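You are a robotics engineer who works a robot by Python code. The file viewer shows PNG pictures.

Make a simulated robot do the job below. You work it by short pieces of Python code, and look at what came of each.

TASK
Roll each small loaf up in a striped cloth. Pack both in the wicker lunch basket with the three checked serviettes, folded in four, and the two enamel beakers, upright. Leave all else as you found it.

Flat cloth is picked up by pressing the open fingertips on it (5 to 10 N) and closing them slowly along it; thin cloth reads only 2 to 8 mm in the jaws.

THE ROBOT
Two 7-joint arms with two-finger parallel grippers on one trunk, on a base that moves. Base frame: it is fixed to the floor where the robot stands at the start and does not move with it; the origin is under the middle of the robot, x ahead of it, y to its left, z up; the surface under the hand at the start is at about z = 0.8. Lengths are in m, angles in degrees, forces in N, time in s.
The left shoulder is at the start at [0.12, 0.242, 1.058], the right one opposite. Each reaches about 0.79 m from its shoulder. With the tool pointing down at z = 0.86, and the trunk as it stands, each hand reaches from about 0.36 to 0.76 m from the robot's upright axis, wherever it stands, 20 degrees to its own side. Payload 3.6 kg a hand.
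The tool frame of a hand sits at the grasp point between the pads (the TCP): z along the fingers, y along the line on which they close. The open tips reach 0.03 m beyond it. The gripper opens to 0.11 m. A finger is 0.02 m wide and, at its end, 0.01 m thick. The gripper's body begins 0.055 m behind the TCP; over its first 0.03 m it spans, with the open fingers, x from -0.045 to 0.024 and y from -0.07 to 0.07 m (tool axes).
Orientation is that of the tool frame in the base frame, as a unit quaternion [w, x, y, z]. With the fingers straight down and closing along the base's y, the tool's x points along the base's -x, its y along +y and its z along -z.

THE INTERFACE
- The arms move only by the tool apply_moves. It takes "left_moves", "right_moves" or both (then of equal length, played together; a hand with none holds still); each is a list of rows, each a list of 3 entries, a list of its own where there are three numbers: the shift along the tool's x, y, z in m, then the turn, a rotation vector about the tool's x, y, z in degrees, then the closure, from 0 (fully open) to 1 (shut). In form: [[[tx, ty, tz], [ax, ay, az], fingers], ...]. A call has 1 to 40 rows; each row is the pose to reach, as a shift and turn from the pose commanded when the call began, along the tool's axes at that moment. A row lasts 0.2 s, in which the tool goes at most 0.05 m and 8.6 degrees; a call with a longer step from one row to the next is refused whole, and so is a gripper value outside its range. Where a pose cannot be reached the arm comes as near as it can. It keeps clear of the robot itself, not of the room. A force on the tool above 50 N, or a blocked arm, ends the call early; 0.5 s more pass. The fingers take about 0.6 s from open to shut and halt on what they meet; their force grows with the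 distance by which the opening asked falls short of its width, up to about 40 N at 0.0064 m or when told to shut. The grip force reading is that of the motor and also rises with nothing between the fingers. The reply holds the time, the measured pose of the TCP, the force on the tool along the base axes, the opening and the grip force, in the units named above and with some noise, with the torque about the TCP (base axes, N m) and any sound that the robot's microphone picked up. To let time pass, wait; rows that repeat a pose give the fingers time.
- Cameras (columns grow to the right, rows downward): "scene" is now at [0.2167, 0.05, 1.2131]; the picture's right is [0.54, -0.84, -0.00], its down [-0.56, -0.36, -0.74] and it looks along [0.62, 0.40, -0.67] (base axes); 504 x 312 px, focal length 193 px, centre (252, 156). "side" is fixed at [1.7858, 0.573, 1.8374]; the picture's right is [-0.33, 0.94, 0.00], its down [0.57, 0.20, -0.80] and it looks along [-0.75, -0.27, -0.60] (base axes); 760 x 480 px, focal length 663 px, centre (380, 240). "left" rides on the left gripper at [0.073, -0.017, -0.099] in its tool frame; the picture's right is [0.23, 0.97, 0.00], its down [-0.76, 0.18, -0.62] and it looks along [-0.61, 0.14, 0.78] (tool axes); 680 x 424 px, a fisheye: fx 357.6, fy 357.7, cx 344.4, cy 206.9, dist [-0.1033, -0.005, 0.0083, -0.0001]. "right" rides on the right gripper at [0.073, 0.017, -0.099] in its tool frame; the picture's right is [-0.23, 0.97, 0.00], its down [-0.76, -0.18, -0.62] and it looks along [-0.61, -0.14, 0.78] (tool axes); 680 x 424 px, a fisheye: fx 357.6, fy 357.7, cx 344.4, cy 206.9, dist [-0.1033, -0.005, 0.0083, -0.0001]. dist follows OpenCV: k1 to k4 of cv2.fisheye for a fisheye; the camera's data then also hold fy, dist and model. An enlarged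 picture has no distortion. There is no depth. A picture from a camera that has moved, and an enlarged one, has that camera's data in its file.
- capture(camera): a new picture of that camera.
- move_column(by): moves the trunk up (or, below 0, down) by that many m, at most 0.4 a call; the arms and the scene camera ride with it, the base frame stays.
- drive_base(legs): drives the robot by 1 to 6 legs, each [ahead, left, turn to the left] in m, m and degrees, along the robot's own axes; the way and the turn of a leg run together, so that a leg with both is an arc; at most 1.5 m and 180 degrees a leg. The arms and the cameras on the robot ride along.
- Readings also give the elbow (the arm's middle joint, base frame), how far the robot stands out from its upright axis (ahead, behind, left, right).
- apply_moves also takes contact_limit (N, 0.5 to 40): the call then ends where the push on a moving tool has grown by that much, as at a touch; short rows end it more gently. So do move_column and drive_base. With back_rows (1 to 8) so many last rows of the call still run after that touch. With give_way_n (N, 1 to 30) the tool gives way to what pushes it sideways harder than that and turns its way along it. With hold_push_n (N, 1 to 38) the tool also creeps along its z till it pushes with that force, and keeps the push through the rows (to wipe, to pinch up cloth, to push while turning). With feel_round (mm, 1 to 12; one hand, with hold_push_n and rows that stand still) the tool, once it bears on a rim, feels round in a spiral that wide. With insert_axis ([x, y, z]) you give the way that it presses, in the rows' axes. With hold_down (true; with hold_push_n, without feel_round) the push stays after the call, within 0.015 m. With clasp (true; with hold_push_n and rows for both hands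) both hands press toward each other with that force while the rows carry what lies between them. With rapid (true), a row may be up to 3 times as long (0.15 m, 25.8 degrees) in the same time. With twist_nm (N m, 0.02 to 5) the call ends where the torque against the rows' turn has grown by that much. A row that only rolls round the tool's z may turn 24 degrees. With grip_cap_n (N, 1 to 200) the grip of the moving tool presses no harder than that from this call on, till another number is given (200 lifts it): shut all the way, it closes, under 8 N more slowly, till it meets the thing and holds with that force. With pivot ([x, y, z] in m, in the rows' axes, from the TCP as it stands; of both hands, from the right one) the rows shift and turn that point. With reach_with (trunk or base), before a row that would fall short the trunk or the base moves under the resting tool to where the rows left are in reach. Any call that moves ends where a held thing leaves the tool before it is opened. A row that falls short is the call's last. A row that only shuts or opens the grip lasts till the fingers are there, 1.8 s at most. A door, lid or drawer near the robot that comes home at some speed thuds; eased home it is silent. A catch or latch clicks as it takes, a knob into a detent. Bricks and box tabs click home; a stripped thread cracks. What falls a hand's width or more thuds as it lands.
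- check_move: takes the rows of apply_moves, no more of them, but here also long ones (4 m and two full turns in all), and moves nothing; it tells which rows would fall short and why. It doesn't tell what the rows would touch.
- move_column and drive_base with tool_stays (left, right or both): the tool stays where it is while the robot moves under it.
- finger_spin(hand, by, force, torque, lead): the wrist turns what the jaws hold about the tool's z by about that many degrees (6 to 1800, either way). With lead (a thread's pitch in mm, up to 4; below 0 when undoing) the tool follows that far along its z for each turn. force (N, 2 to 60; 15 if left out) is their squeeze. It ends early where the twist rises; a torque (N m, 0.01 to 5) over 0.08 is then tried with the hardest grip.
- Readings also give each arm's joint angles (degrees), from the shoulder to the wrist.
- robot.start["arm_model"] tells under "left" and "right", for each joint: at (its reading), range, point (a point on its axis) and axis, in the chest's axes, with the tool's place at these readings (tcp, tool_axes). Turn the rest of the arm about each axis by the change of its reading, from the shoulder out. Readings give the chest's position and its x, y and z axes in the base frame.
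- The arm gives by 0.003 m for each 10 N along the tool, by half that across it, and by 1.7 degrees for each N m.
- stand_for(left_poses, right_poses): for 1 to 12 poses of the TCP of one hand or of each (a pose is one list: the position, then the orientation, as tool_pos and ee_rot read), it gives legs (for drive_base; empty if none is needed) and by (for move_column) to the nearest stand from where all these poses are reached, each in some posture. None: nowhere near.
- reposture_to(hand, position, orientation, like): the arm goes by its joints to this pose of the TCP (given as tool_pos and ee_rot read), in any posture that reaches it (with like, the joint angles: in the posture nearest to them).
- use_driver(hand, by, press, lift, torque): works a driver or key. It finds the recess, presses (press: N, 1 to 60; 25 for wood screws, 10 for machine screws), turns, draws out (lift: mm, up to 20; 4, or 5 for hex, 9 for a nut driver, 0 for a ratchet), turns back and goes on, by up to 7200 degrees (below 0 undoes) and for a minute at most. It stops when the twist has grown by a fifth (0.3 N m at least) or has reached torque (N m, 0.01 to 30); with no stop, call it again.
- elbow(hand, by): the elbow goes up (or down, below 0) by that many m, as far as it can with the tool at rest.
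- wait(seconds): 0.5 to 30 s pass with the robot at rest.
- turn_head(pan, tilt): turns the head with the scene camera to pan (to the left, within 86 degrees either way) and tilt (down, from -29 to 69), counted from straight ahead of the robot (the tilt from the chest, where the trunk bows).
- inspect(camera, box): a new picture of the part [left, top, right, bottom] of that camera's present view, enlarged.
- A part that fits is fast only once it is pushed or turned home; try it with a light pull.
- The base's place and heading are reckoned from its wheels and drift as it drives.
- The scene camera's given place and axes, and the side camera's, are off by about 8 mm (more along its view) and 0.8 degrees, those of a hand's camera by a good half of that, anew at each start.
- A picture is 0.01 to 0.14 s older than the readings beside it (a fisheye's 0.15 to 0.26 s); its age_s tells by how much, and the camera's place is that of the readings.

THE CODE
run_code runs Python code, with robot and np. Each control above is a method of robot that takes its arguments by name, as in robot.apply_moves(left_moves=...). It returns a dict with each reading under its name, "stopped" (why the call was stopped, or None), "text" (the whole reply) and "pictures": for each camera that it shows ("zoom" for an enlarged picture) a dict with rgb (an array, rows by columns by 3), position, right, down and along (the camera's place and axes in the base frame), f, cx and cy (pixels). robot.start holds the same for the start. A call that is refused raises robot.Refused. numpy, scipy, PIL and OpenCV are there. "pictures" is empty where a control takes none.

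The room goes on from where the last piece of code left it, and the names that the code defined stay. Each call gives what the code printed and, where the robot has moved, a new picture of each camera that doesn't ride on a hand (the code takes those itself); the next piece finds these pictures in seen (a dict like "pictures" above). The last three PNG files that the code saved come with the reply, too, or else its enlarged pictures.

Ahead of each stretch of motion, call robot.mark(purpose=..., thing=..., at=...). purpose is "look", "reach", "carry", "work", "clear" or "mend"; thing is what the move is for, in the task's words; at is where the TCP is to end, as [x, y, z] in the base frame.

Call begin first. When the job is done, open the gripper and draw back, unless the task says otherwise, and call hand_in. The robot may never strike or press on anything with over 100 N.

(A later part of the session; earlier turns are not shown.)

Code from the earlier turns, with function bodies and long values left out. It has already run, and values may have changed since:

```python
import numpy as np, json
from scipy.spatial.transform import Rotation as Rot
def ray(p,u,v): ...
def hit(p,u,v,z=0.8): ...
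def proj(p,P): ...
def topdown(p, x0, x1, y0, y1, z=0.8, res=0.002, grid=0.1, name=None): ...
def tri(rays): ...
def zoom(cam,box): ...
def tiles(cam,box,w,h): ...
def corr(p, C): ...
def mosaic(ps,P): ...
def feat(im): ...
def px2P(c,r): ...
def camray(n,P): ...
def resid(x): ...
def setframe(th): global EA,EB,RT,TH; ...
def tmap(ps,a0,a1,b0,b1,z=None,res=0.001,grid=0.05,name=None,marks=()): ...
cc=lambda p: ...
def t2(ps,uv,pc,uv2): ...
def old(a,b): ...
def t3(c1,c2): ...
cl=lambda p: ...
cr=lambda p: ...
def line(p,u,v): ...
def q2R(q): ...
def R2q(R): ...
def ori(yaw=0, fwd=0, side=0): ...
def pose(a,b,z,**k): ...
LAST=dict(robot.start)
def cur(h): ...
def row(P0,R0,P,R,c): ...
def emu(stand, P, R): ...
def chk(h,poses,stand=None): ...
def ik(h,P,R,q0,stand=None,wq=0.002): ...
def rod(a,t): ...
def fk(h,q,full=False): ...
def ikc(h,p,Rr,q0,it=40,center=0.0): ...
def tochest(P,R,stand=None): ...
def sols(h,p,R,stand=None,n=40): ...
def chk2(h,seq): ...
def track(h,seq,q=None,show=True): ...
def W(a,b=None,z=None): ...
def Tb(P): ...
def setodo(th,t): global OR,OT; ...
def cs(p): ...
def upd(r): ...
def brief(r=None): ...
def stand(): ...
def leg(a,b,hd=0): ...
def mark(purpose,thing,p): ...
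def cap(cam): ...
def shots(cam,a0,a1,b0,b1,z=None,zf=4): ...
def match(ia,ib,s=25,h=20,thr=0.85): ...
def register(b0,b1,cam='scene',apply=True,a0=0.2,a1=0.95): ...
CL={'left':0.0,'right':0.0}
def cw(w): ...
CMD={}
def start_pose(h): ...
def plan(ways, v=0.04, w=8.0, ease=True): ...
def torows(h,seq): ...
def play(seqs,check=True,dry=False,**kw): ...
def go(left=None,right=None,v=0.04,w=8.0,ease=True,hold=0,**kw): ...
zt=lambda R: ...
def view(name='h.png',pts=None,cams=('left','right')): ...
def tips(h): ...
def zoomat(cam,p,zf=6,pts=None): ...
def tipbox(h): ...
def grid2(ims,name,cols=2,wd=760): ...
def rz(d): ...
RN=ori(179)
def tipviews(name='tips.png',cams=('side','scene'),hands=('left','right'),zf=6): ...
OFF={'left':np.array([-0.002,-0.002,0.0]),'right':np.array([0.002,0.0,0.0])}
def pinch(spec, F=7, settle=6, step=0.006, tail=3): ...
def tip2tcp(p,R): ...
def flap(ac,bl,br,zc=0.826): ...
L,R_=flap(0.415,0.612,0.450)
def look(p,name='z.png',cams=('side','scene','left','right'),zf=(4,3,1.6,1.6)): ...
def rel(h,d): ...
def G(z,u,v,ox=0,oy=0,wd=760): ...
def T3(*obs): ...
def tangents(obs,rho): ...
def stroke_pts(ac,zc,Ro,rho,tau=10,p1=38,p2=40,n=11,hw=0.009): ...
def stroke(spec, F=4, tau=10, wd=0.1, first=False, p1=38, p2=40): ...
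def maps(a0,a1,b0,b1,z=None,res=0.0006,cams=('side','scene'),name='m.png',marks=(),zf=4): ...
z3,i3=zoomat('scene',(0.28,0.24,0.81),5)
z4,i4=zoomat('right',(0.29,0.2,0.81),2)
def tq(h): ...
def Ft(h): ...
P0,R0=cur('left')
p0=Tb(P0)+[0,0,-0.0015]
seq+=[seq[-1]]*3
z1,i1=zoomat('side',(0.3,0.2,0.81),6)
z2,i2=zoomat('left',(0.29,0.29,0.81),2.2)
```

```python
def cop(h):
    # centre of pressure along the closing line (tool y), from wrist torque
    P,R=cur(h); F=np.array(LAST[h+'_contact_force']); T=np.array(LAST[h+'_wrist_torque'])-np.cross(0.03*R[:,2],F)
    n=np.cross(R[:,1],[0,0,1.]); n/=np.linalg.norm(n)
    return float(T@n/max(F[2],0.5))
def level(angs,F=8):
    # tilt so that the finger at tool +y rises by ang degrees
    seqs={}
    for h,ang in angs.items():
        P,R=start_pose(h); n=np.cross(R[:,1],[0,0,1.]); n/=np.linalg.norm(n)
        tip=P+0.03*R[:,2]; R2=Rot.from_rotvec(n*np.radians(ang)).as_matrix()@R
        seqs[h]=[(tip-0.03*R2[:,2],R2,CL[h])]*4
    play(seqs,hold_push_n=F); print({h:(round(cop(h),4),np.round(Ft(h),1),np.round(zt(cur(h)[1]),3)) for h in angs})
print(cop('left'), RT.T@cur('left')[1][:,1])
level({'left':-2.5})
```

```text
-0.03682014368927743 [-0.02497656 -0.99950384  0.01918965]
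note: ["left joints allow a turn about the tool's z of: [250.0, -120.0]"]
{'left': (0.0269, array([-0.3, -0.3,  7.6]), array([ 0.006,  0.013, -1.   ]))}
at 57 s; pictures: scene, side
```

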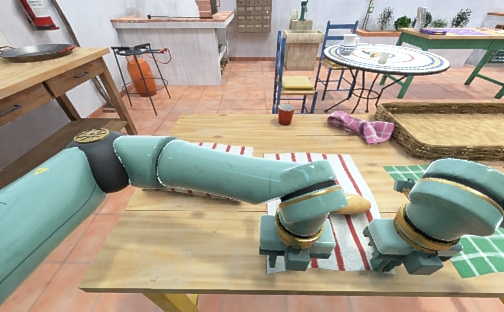

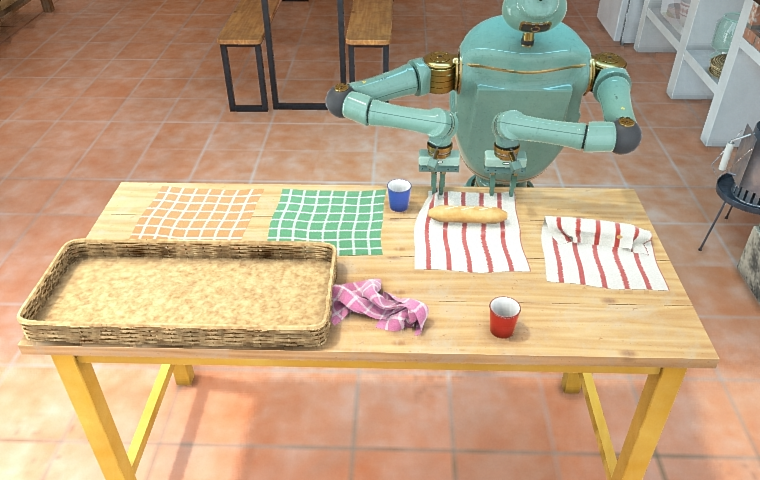

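```python
level({'left':0.9})
c=cop('left')
if abs(c)<0.02:
    mark('work','striped cloth',rel('left',(0,-0.018,0)))
    pinch({'left':(rel('left',(0,0,0)),(0,-0.018,0))},F=8,settle=1); brief()
```

```text
note: ["left joints allow a turn about the tool's z of: [250.0, -120.0]"]
{'left': (-0.0137, array([-0.5, -2.3,  7.7]), array([ 0.001,  0.004, -1.   ]))}
note: ["left joints allow a turn about the tool's z of: [250.0, -120.0]"]
t 60.4 stopped None
 left [0.2915 0.2817 0.8323] z->[ 0.01  0.01 -1.  ] x->[ 1.   -0.02  0.01] F[-0.9  0.8  9.2] w 0.0025 g 40.2 q[ 100   -1  -91  104 -133  111   68]
 right [0.2834 0.116  0.8329] z->[ 0.    0.01 -1.  ] x->[ 1.   -0.02  0.  ] F[ 0.6 -0.1  5.1] w 0.0086 g 27.3 q[  98   66  -90  141 -131  106   43]
at 60 s; pictures: scene, side
```

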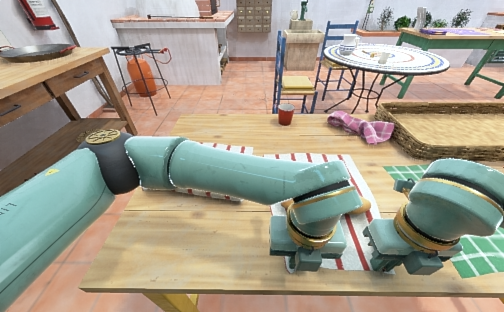

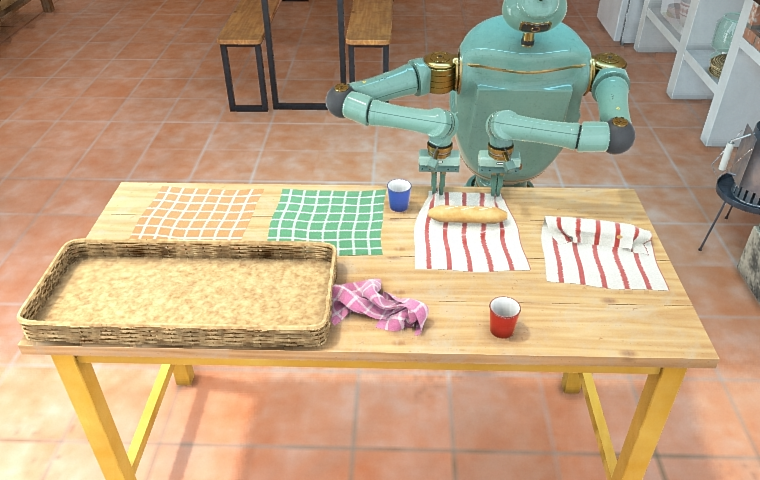

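```python
z1,i1=zoomat('side',(0.3,0.2,0.81),6); z2,i2=zoomat('left',(0.29,0.28,0.81),2.6); grid2([i1,i2],'z.png')
```

```text
at 60 s; pictures: z.png
```

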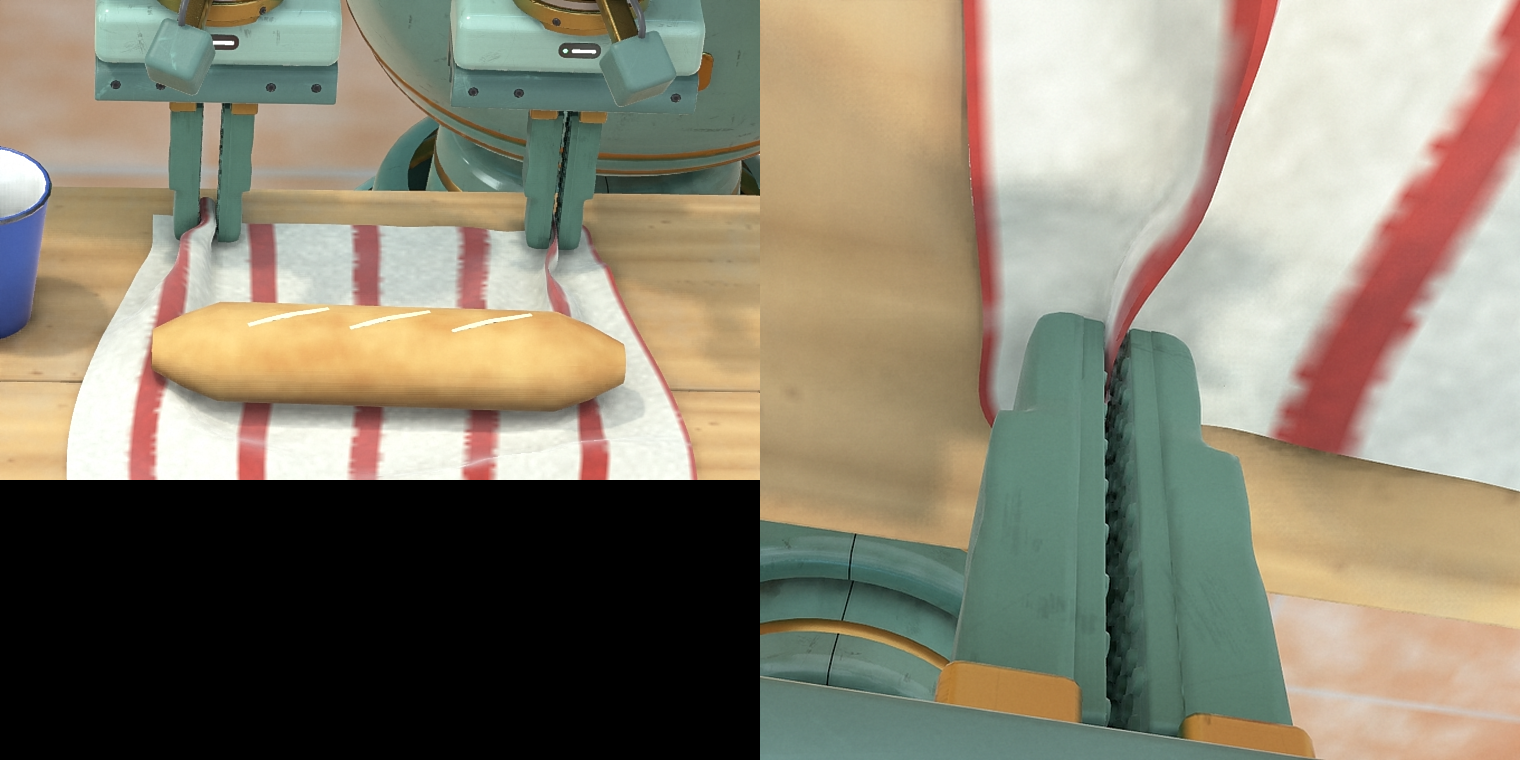

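```python
OFF={'left':np.array([-0.003,0.001,0.001]),'right':np.array([0.001,0.001,0.001])}
def flap(ac,bl,br,zc=0.826):
    arc=[(-0.120,-0.004,0),(-0.100,0.03,0),(-0.063,0.058,-3),(-0.024,0.068,-7),(0.010,0.060,-12),(0.029,0.043,-16),(0.037,0.026,-19),(0.038,0.010,-20)]
    L=[];R_=[]
    for i,(da,dz,tl) in enumerate(arc):
        Rr=ori(179,tl); sp=min(1,i/2)*0.001
        L.append((tip2tcp((ac+da,bl+sp,zc+dz),Rr)-OFF['left'],Rr,None)); R_.append((tip2tcp((ac+da,br-sp,zc+dz),Rr)-OFF['right'],Rr,None))
    return L,R_
L,R_=flap(0.414,rel('left',OFF['left'])[1],rel('right',OFF['right'])[1])
mark('work','striped cloth',R_[-1][0])
go(left=L,right=R_,v=0.02,hold=1); brief()
z1,i1=zoomat('side',(0.43,0.195,0.83),5); z2,i2=zoomat('scene',(0.43,0.195,0.83),3)
mark('clear','striped cloth',rel('right',(0.0,-0.015,0.06)))
go(left=[(rel('left',(0.004,0.016,-0.002)),None,0.044)],right=[(rel('right',(0.004,-0.016,-0.002)),None,0.044)],v=0.008,hold=2,ease=False)
go(left=[(rel('left',(0.012,0,0.02)),ori(179,-14),None),(rel('left',(0.0,0.03,0.065)),RN,None)],right=[(rel('right',(0.012,0,0.02)),ori(179,-14),None),(rel('right',(-0.02,0.03,0.055)),RN,None)],v=0.03); brief()
z3,i3=zoomat('side',(0.43,0.195,0.83),5); z4,i4=zoomat('scene',(0.43,0.195,0.83),3); grid2([i1,i2,i3,i4],'z.png')
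maps(0.3,0.70,0.0,0.4)
```

```text
note: ["left joints allow a turn about the tool's z of: [170.0, -170.0]", "right joints allow a turn about the tool's z of: [190.0, -170.0]"]
t 63.7 stopped None
 left [0.4659 0.2839 0.8674] z->[-0.35 -0.01 -0.94] x->[ 0.94 -0.02 -0.35] F[ 2.8  2.1 20.8] w 0.0025 g 39.7 q[ 107  -19  -98   27 -111  125    2]
 right [0.462  0.1165 0.8617] z->[-0.34  0.   -0.94] x->[ 0.94 -0.01 -0.34] F[1.3 0.7 6. ] w 0.0086 g 26.6 q[ 108   38  -97   80 -117  124    0]
note: ["left joints allow a turn about the tool's z of: [170.0, -170.0]", "right joints allow a turn about the tool's z of: [200.0, -170.0]"]
note: ["left joints allow a turn about the tool's z of: [200.0, -160.0]", "right joints allow a turn about the tool's z of: [180.0, -200.0]"]
t 66.4 stopped None
 left [0.4703 0.3281 0.9218] z->[-0.   -0.01 -1.  ] x->[ 1.   -0.01 -0.  ] F[-0.1 -0.2 -0.1] w 0.0444 g 0.0 q[ 113    2  -90   71 -120  112   30]
 right [0.4451 0.1288 0.9131] z->[ 0.  0. -1.] x->[ 1.   -0.02  0.  ] F[-0.1 -0.1  0.2] w 0.0437 g 0.1 q[ 111   48  -88  104 -124  116   19]
at 66 s; pictures: scene, side, z.png, m.png
```

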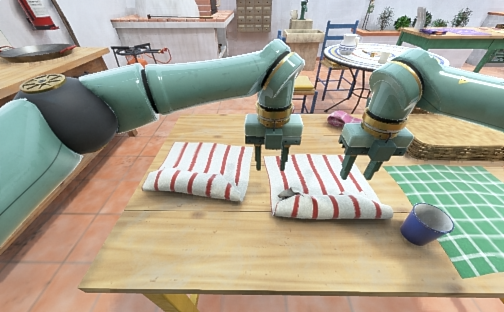

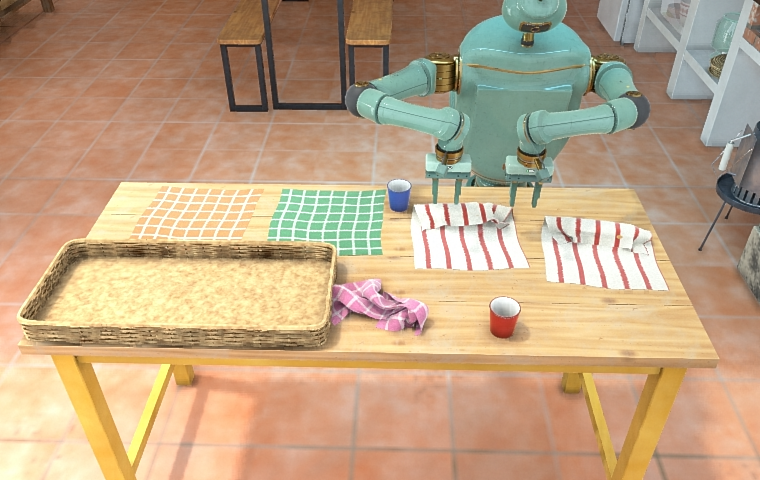

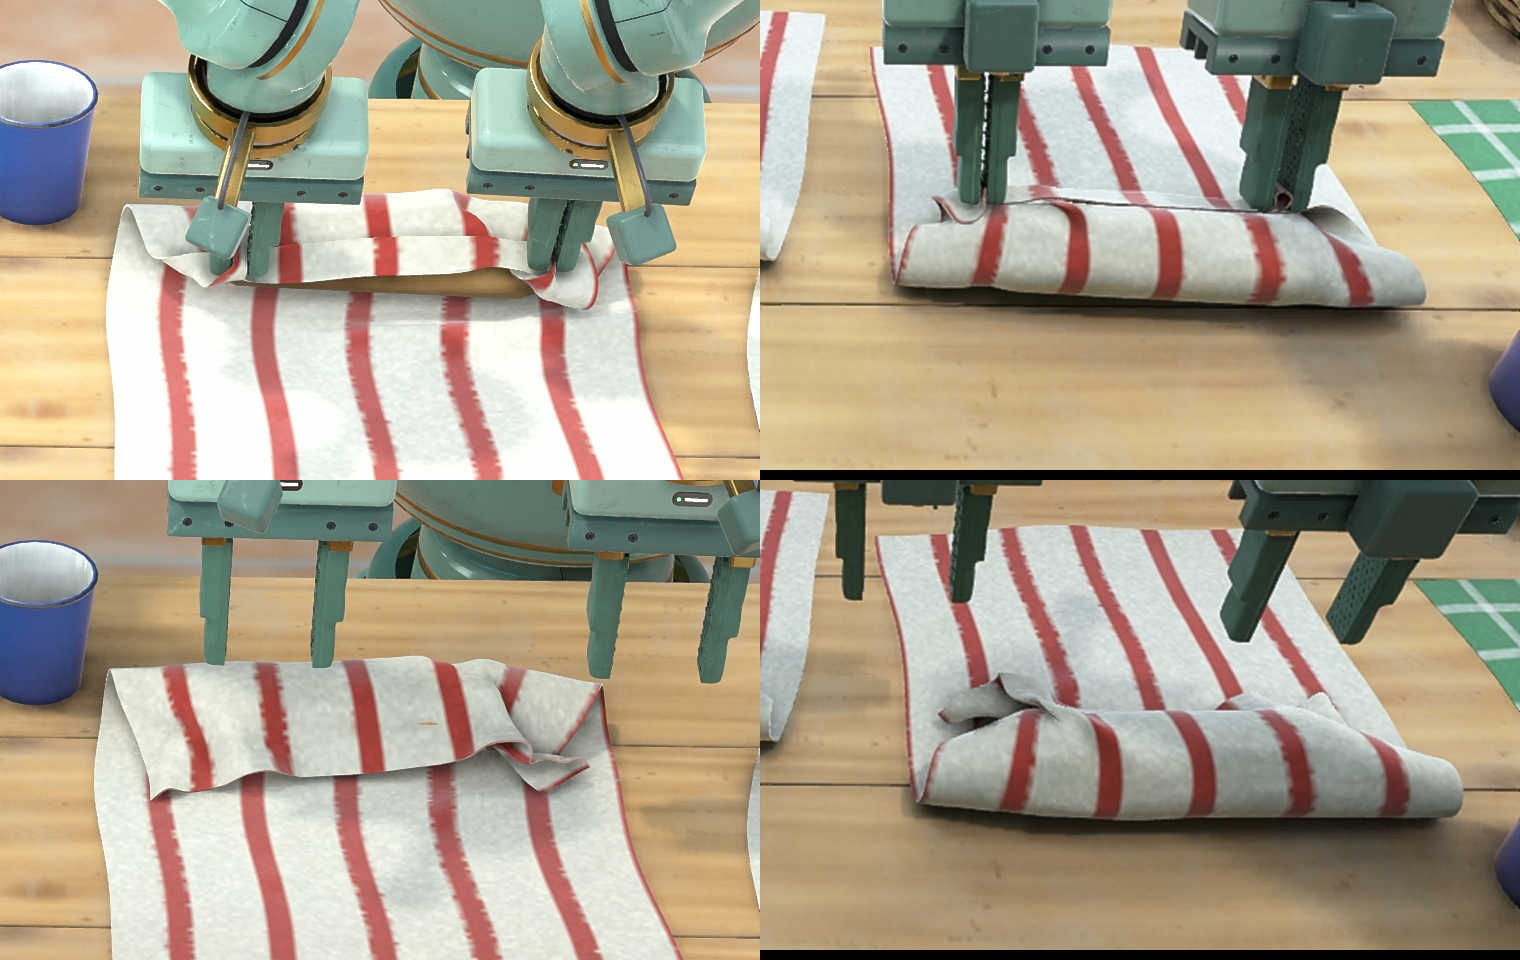

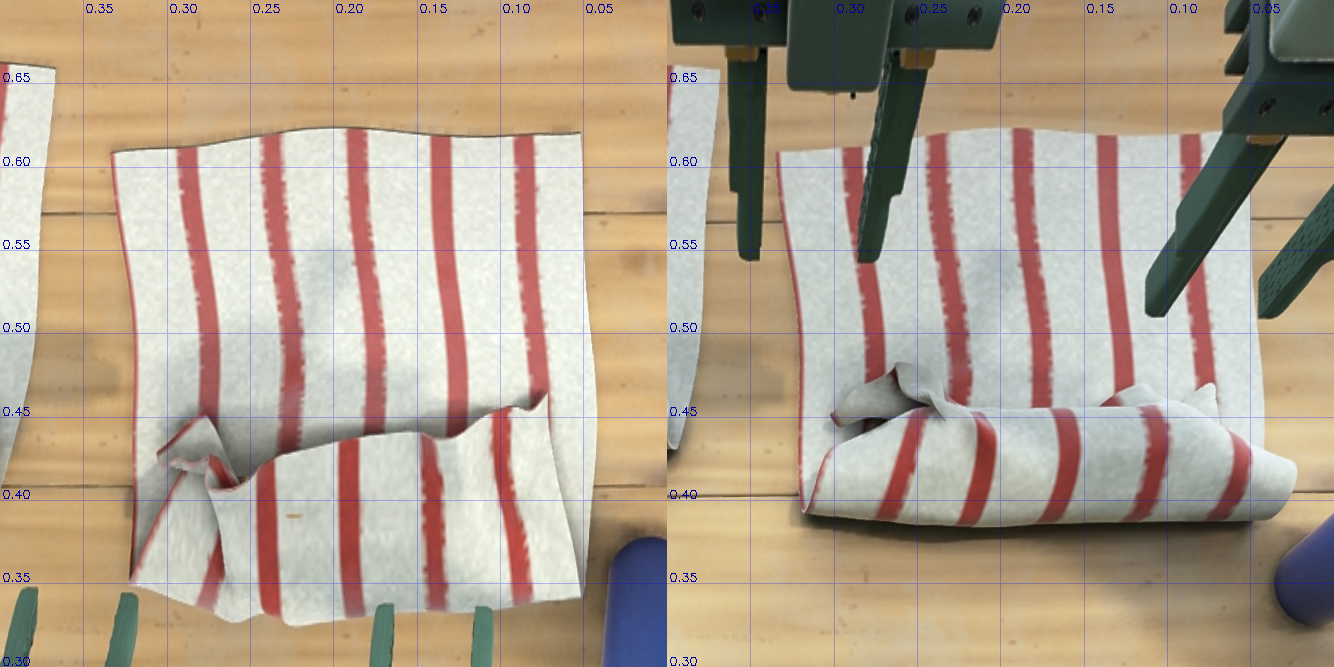

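```python
mark('reach','striped cloth',(0.66,0.42,0.833))
r=upd(robot.drive_base(legs=[leg(-0.008,0.51)])); CMD.clear(); print(r['stopped'],stand())
A,B=register(-0.1,0.72); print(stand()); brief()
maps(0.36,0.74,0.32,0.72)
z1,i1=zoomat('side',(0.5,0.53,0.83),5); z2,i2=zoomat('scene',(0.5,0.53,0.83),2.5); grid2([i1,i2],'z.png')
```

```text
None [-0.01528298  0.50701755  0.03078466]
scene n 36 inl 17 rot 0.25 scale 1.0033 shift(table) [-0.0003  0.002 ] spread [0.03 0.23]
[-0.01430027  0.50785863 -0.21646882]
t 68.5 stopped None
 left [0.5507 0.4712 0.9221] z->[-0.01 -0.   -1.  ] x->[ 1.   -0.03 -0.01] F[-0.3 -0.2 -0.1] w 0.0444 g 0.1 q[ 113    2  -90   70 -119  112   30]
 right [0.5234 0.2722 0.913 ] z->[ 0.  0. -1.] x->[ 1.   -0.03  0.  ] F[-0.3 -0.1 -0.1] w 0.0437 g 0.0 q[ 111   48  -88  104 -124  116   19]
at 69 s; pictures: scene, side, m.png, z.png
```

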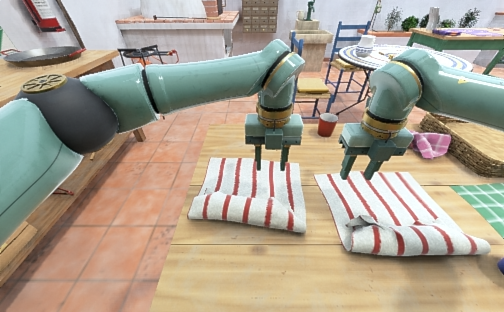

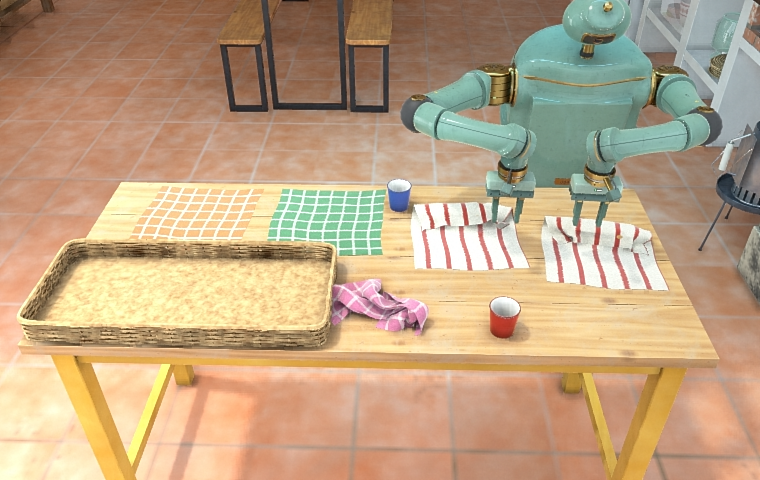

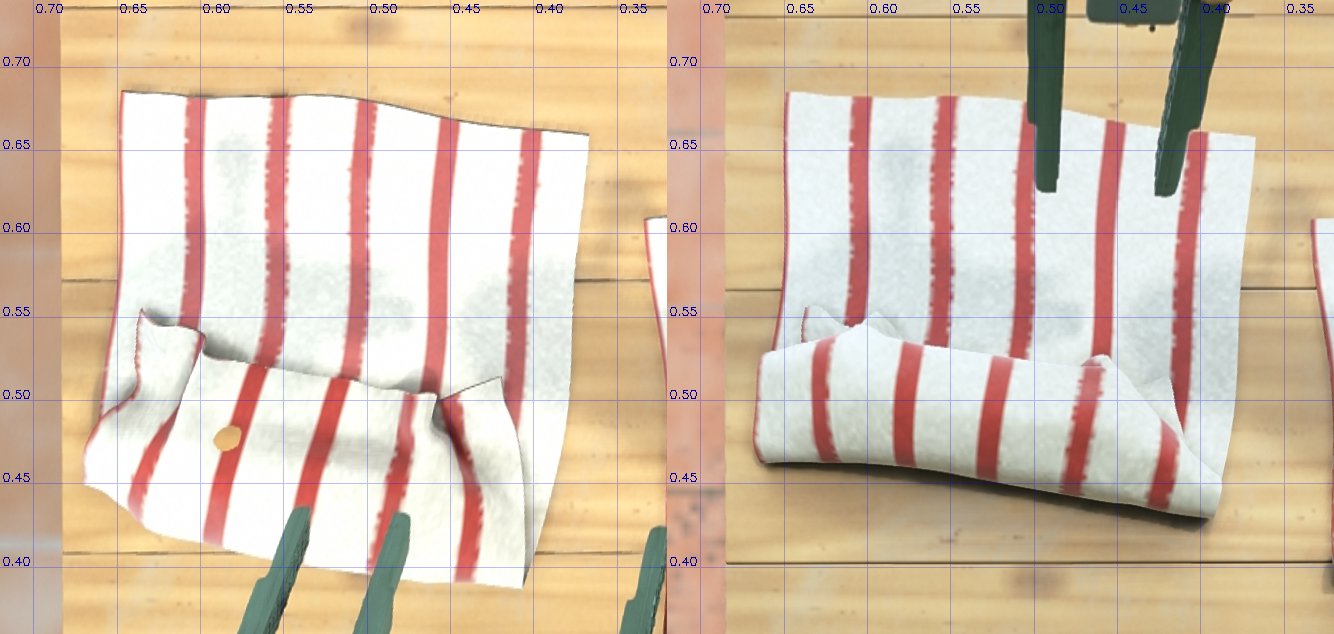

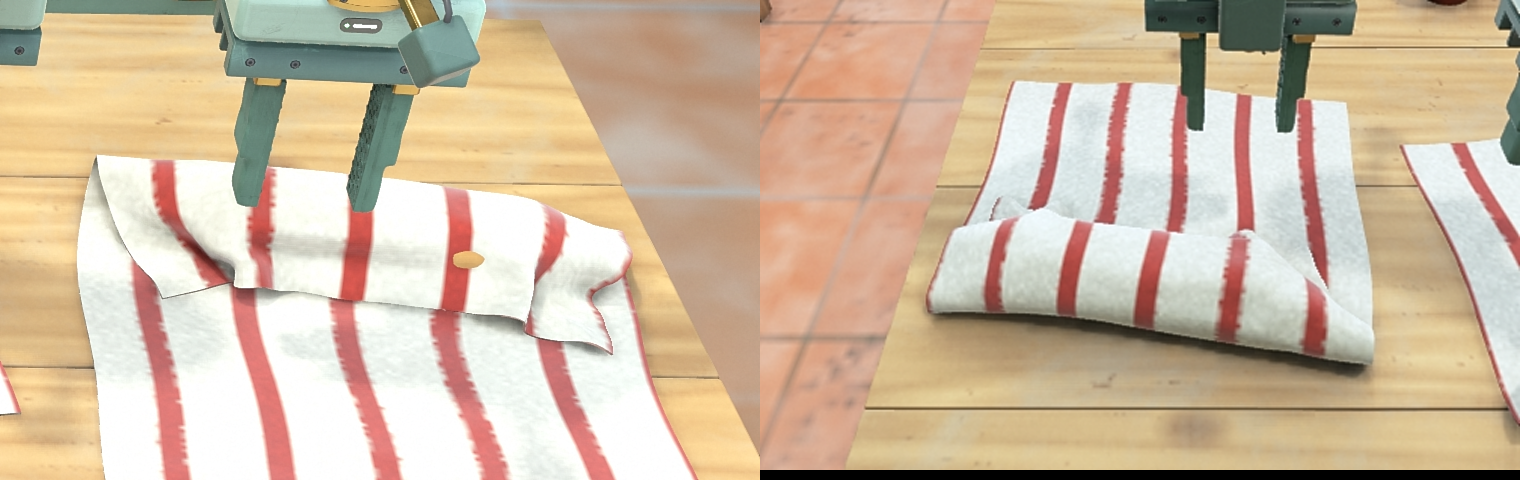

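```python
_print=print
def play(seqs,check=True,dry=False,**kw):
    N=len(next(iter(seqs.values()))); r=None
    for i in range(0,N,40):
        args={h+'_moves':torows(h,sq[i:i+40]) for h,sq in seqs.items()}
        if check or dry:
            t=robot.check_move(**args)['text']
            if dry: print(N,'rows',t); return
            if 'every row is in reach' not in t or 'fall short' in t: raise RuntimeError(t)
        r=upd(robot.apply_moves(**args,**kw))
        for h,sq in seqs.items():
            e=sq[i:i+40][-1]; CL[h]=e[2]
            if r['stopped']: CMD.pop(h,None)
            elif 'hold_push_n' in kw:
                P,R=cur(h); z=e[1][:,2]; F=np.array(LAST[h+'_contact_force'])
                CMD[h]=(e[0]+z*(z@(P-e[0])-0.0003*(F@z)),e[1])
            else: CMD[h]=(e[0],e[1])
        if r['stopped']: print('STOP',r['stopped']); break
    ex=[l for l in r['text'].split('\n') if not any(l.startswith(k_) for k_ in('t:','left_','right_','trunk travel','robot x','stands out','chest','head pan')) and 'joints allow' not in l]
    if ex: print('note:',ex)
    return r
def press(hands,F=8,n=5,tol=0.016):
    play({h:[(*start_pose(h),CL[h])]*n for h in hands},hold_push_n=F)
    step={h:0.8 for h in hands};prev={h:0 for h in hands}
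    print('cop',{h:(round(cop(h),4),np.round(Ft(h),1),np.round(zt(cur(h)[1]),3)) for h in hands})
    for it in range(4):
        an={}
        for h in hands:
            c=cop(h); half=0.055*(1-CL[h])+0.005
            if abs(c)>tol*half/0.027:
                if prev[h]*c<0: step[h]*=0.5
                an[h]=np.sign(c)*step[h]*(1 if abs(c)>0.8*half else 0.6); prev[h]=c
        if not an: return True
        level(an,F)
    return False
ok=None
R5=ori(175)
qL=np.array([0.670,0.607,0.838]);qR=np.array([0.650,0.409,0.838])
OFF={'left':np.array([-0.003,-0.003,0.0]),'right':np.array([0.0,0.001,0.001])}
mark('reach','striped cloth',qR)
go(left=[(qL-OFF['left']+[-0.015,-0.015,0.04],R5,0.044),(qL-OFF['left'],R5,0.044)],right=[(qR-OFF['right']+[-0.015,-0.015,0.04],R5,0.044),(qR-OFF['right'],R5,0.044)],v=[0.04,0.02]); brief()
zz=tipviews(cams=('side','scene'))
```

```text
t 70.6 stopped None
 left [0.6738 0.6098 0.8379] z->[-0.  0. -1.] x->[ 1.   -0.08 -0.  ] F[-0.3 -0.2 -0.2] w 0.0444 g 0.1 q[ 106    7  -97   42 -117  102   -1]
 right [0.65   0.4088 0.8369] z->[-0.  0. -1.] x->[ 1.   -0.09 -0.  ] F[-0.1  0.1  0.1] w 0.0437 g 0.0 q[ 103   11  -91   54 -125  106   14]
at 71 s; pictures: scene, side, tips.png
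```

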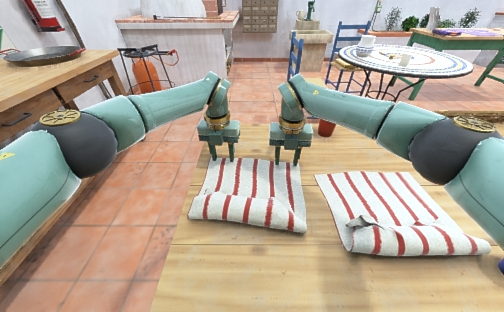

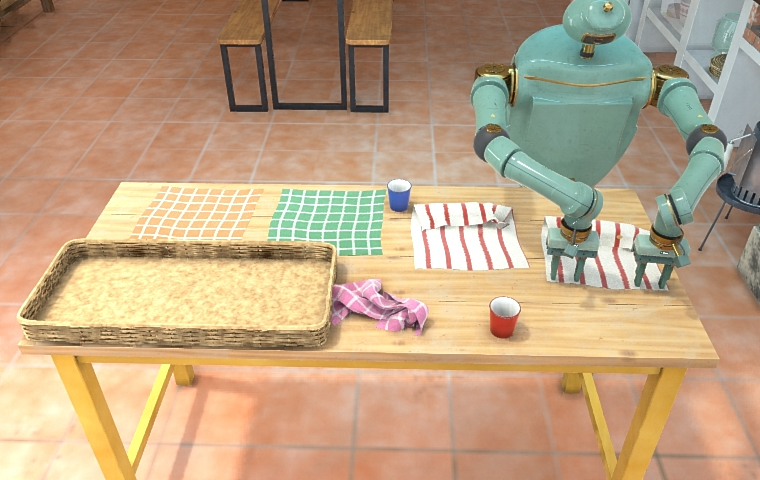

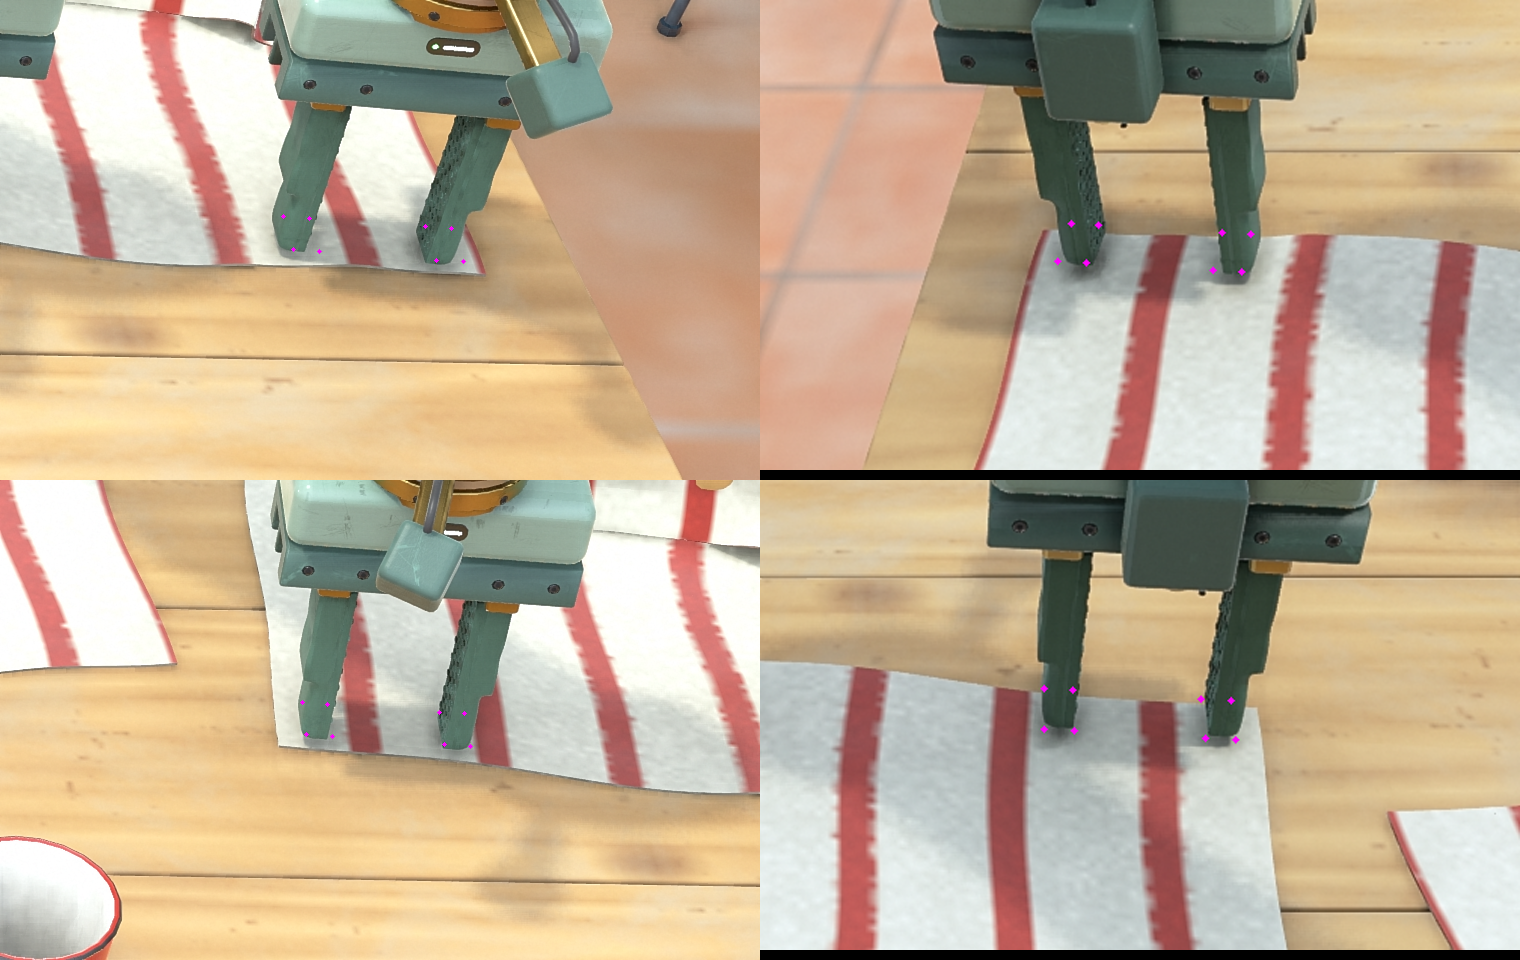

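```python
BIAS={h:(np.zeros(3),np.zeros(3)) for h in('left','right')}
def tare():
    for h in BIAS: BIAS[h]=(np.array(LAST[h+'_contact_force']),np.array(LAST[h+'_wrist_torque']))
    print('tare',{h:(np.round(v[0],1),np.round(v[1],3)) for h,v in BIAS.items()})
def cop(h):
    P,R=cur(h); F=np.array(LAST[h+'_contact_force'])-BIAS[h][0]; T=np.array(LAST[h+'_wrist_torque'])-BIAS[h][1]-np.cross(0.03*R[:,2],F)
    n=np.cross(R[:,1],[0,0,1.]); n/=np.linalg.norm(n)
    return float(T@n/max(F[2],0.5))
tare()
mark('work','striped cloth',(0.652,0.428,0.833))
ok=press(['left','right']); print(ok)
if ok:
    d=rz(-5)@np.array([0,0.018,0])
    pinch({'left':(rel('left',(0,0,0)),-d),'right':(rel('right',(0,0,0)),d)},F=8,settle=1); brief()
look((0.65,0.51,0.81),cams=('side','scene'),zf=(5,3.5))
```

```text
tare {'left': (array([-0.2, -0.3, -0.2]), array([ 0.03, -0.03,  0.  ])), 'right': (array([-0.1,  0.1,  0.1]), array([-0.01, -0.01,  0.  ]))}
cop {'left': (-0.0223, array([1.1, 0.1, 9. ]), array([ 0.005,  0.005, -1.   ])), 'right': (-0.0124, array([-0.6, -0.8,  7.7]), array([ 0.003,  0.004, -1.   ]))}
{'left': (0.0043, array([1.2, 0.4, 8.1]), array([ 0.011,  0.012, -1.   ]))}
{'right': (-0.0042, array([-0.6, -0.5,  6.9]), array([ 0.001,  0.006, -1.   ]))}
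True
t 76.2 stopped None
 left [0.6719 0.5931 0.8354] z->[ 0.    0.01 -1.  ] x->[ 1.   -0.09  0.  ] F[-0.1  2.   8.1] w 0.0026 g 12.4 q[ 105    3  -97   39 -117  102   -1]
 right [0.6506 0.426  0.833 ] z->[ 0.01  0.01 -1.  ] x->[ 1.   -0.09  0.01] F[-0.2 -1.6  8.7] w 0.0080 g 26.4 q[ 102    8  -90   51 -125  105   15]
at 76 s; pictures: scene, side, z.png
```

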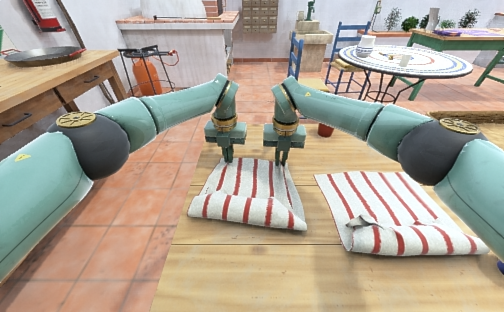

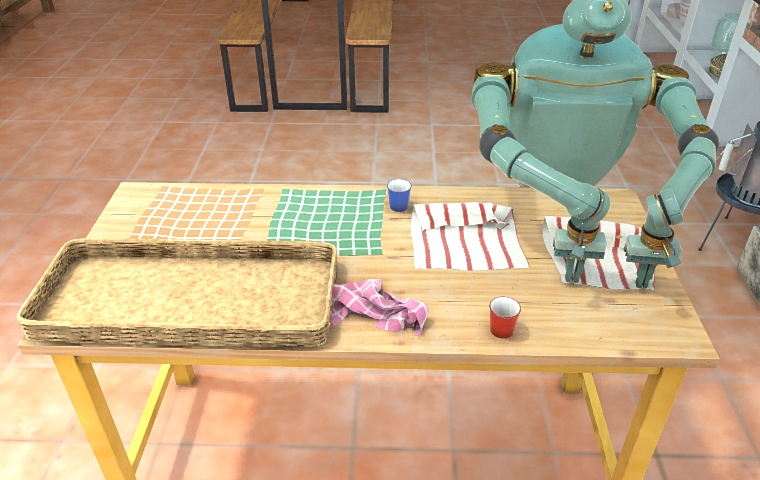

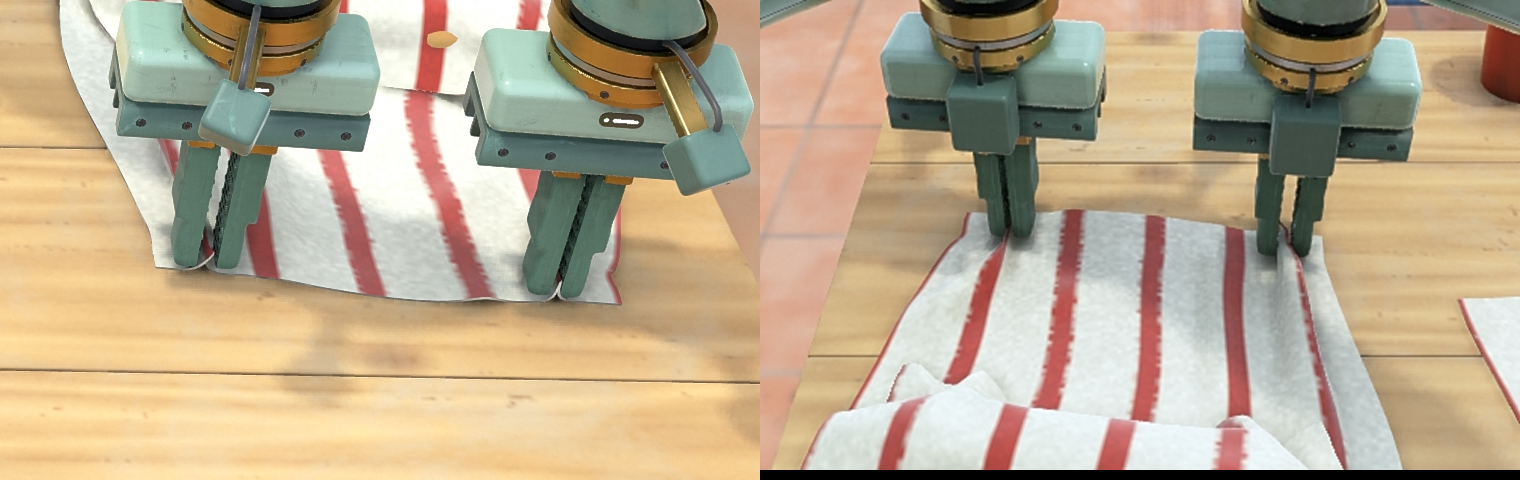

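```python
def tailpath(cL,cR,yaw,arc,zc=0.826):
    d=rz(yaw)@np.array([1.,0,0]); L=[];R_=[]
    for i,(da,dz,tl) in enumerate(arc):
        Rr=rz(yaw)@ori(180,tl)
        L.append((tip2tcp(np.r_[cL,zc]+d*da+[0,0,dz],Rr)-OFF['left'],Rr,None)); R_.append((tip2tcp(np.r_[cR,zc]+d*da+[0,0,dz],Rr)-OFF['right'],Rr,None))
    return L,R_
OFF['left']=np.array([-0.003,-0.006,0.0])
arc=[(0.178,-0.004,0),(0.15,0.036,0),(0.095,0.08,3),(0.03,0.095,8),(-0.025,0.078,14),(-0.048,0.045,19),(-0.053,0.022,22),(-0.051,0.006,22)]
L,R_=tailpath((0.483,0.608),(0.461,0.446),-6.5,arc)
go(left=L,right=R_,v=0.025,dry=True)
mark('work','striped cloth',R_[-1][0])
go(left=L,right=R_,v=0.025,hold=1); brief()
look((0.46,0.53,0.83),zf=(5,2.5,1.6,1.6))
```

```text
16 rows every row is in reach
t 79.9 stopped None
 left [0.4241 0.6223 0.8569] z->[ 0.37 -0.04 -0.93] x->[ 0.92 -0.11  0.37] F[-0.1 -0.8  0.1] w 0.0026 g 11.8 q[ 108   38  -98  138 -148  103   63]
 right [0.3989 0.4526 0.8577] z->[ 0.37 -0.05 -0.93] x->[ 0.92 -0.1   0.37] F[0.5 0.  0.3] w 0.0079 g 26.3 q[ 108   20  -98  132 -150  116   81]
at 80 s; pictures: scene, side, z.png
```

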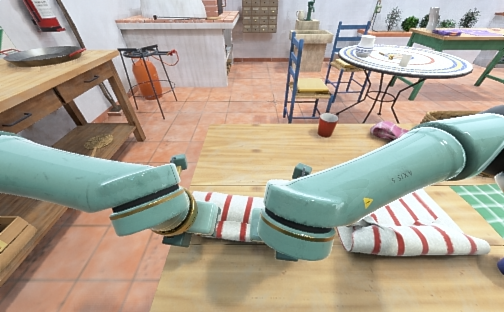

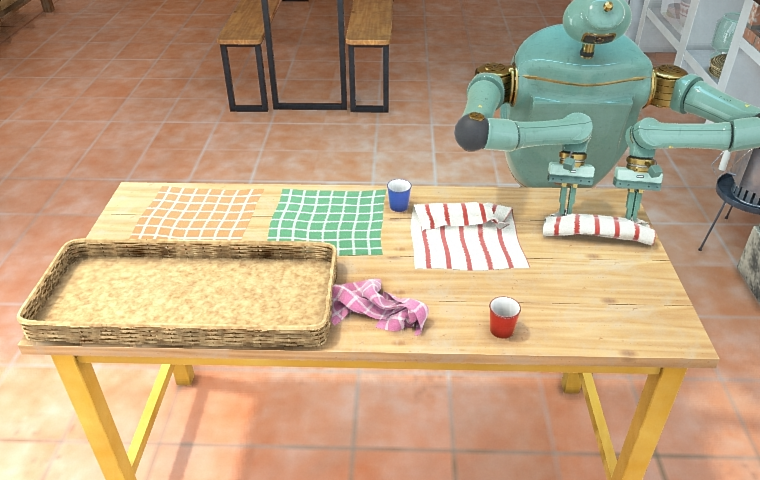

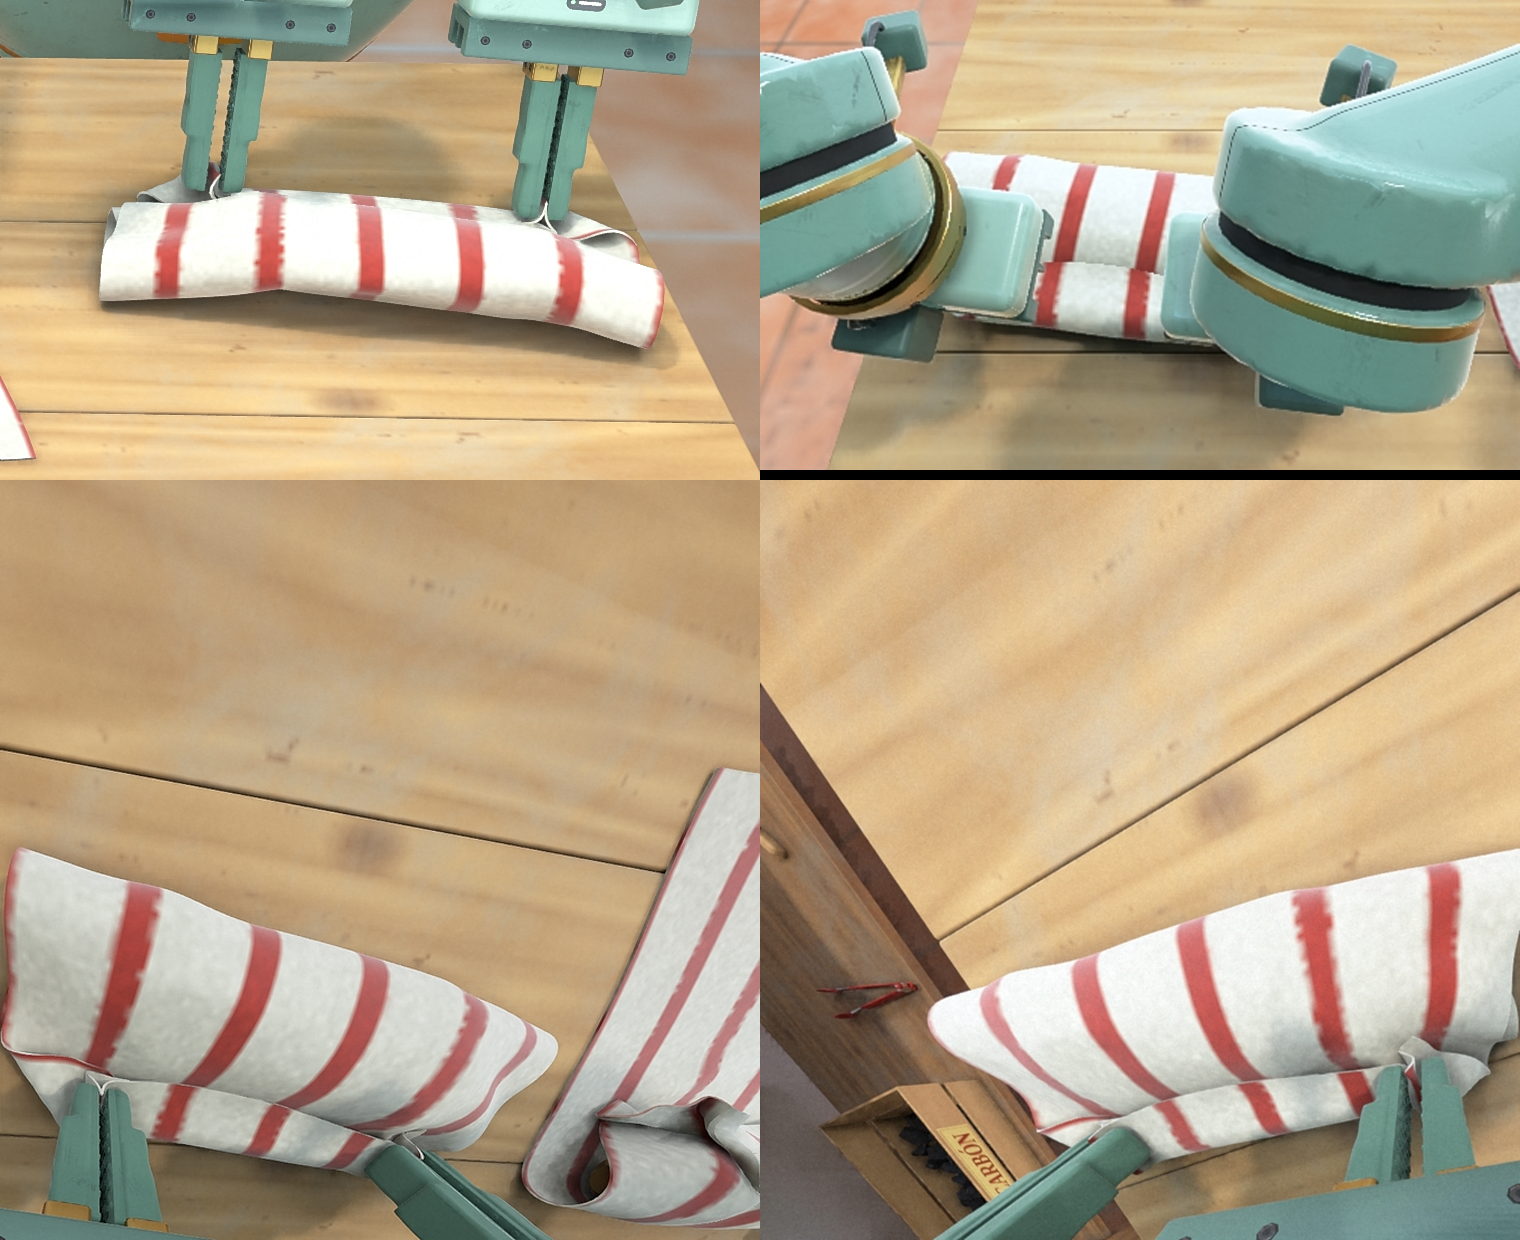

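```python
d=rz(-6.5)
mark('clear','striped cloth',rel('right',(0.0,-0.015,0.06)))
go(left=[(rel('left',d@(-0.004,0.016,-0.002)),None,0.044)],right=[(rel('right',d@(-0.004,-0.016,-0.002)),None,0.044)],v=0.008,hold=2,ease=False)
go(left=[(rel('left',(-0.014,0,0.018)),d@ori(180,14),None),(rel('left',(0.03,0.0,0.075)),RN,None)],right=[(rel('right',(-0.014,0,0.018)),d@ori(180,14),None),(rel('right',(0.05,-0.02,0.075)),RN,None)],v=0.03); brief()
look((0.46,0.53,0.83),zf=(5,2.5,1.6,1.6))
```

```text
t 82.7 stopped None
 left [0.4524 0.6376 0.9302] z->[-0. -0. -1.] x->[ 1.   -0.03 -0.  ] F[-0.1 -0.2 -0.2] w 0.0436 g 0.0 q[ 116   38  -90  117 -117  112   41]
 right [0.4435 0.4168 0.9305] z->[-0.01  0.   -1.  ] x->[ 1.   -0.02 -0.01] F[-0.4  0.1 -0.1] w 0.0439 g 0.1 q[ 114   30  -87  115 -118  114   48]
at 83 s; pictures: scene, side, z.png
```

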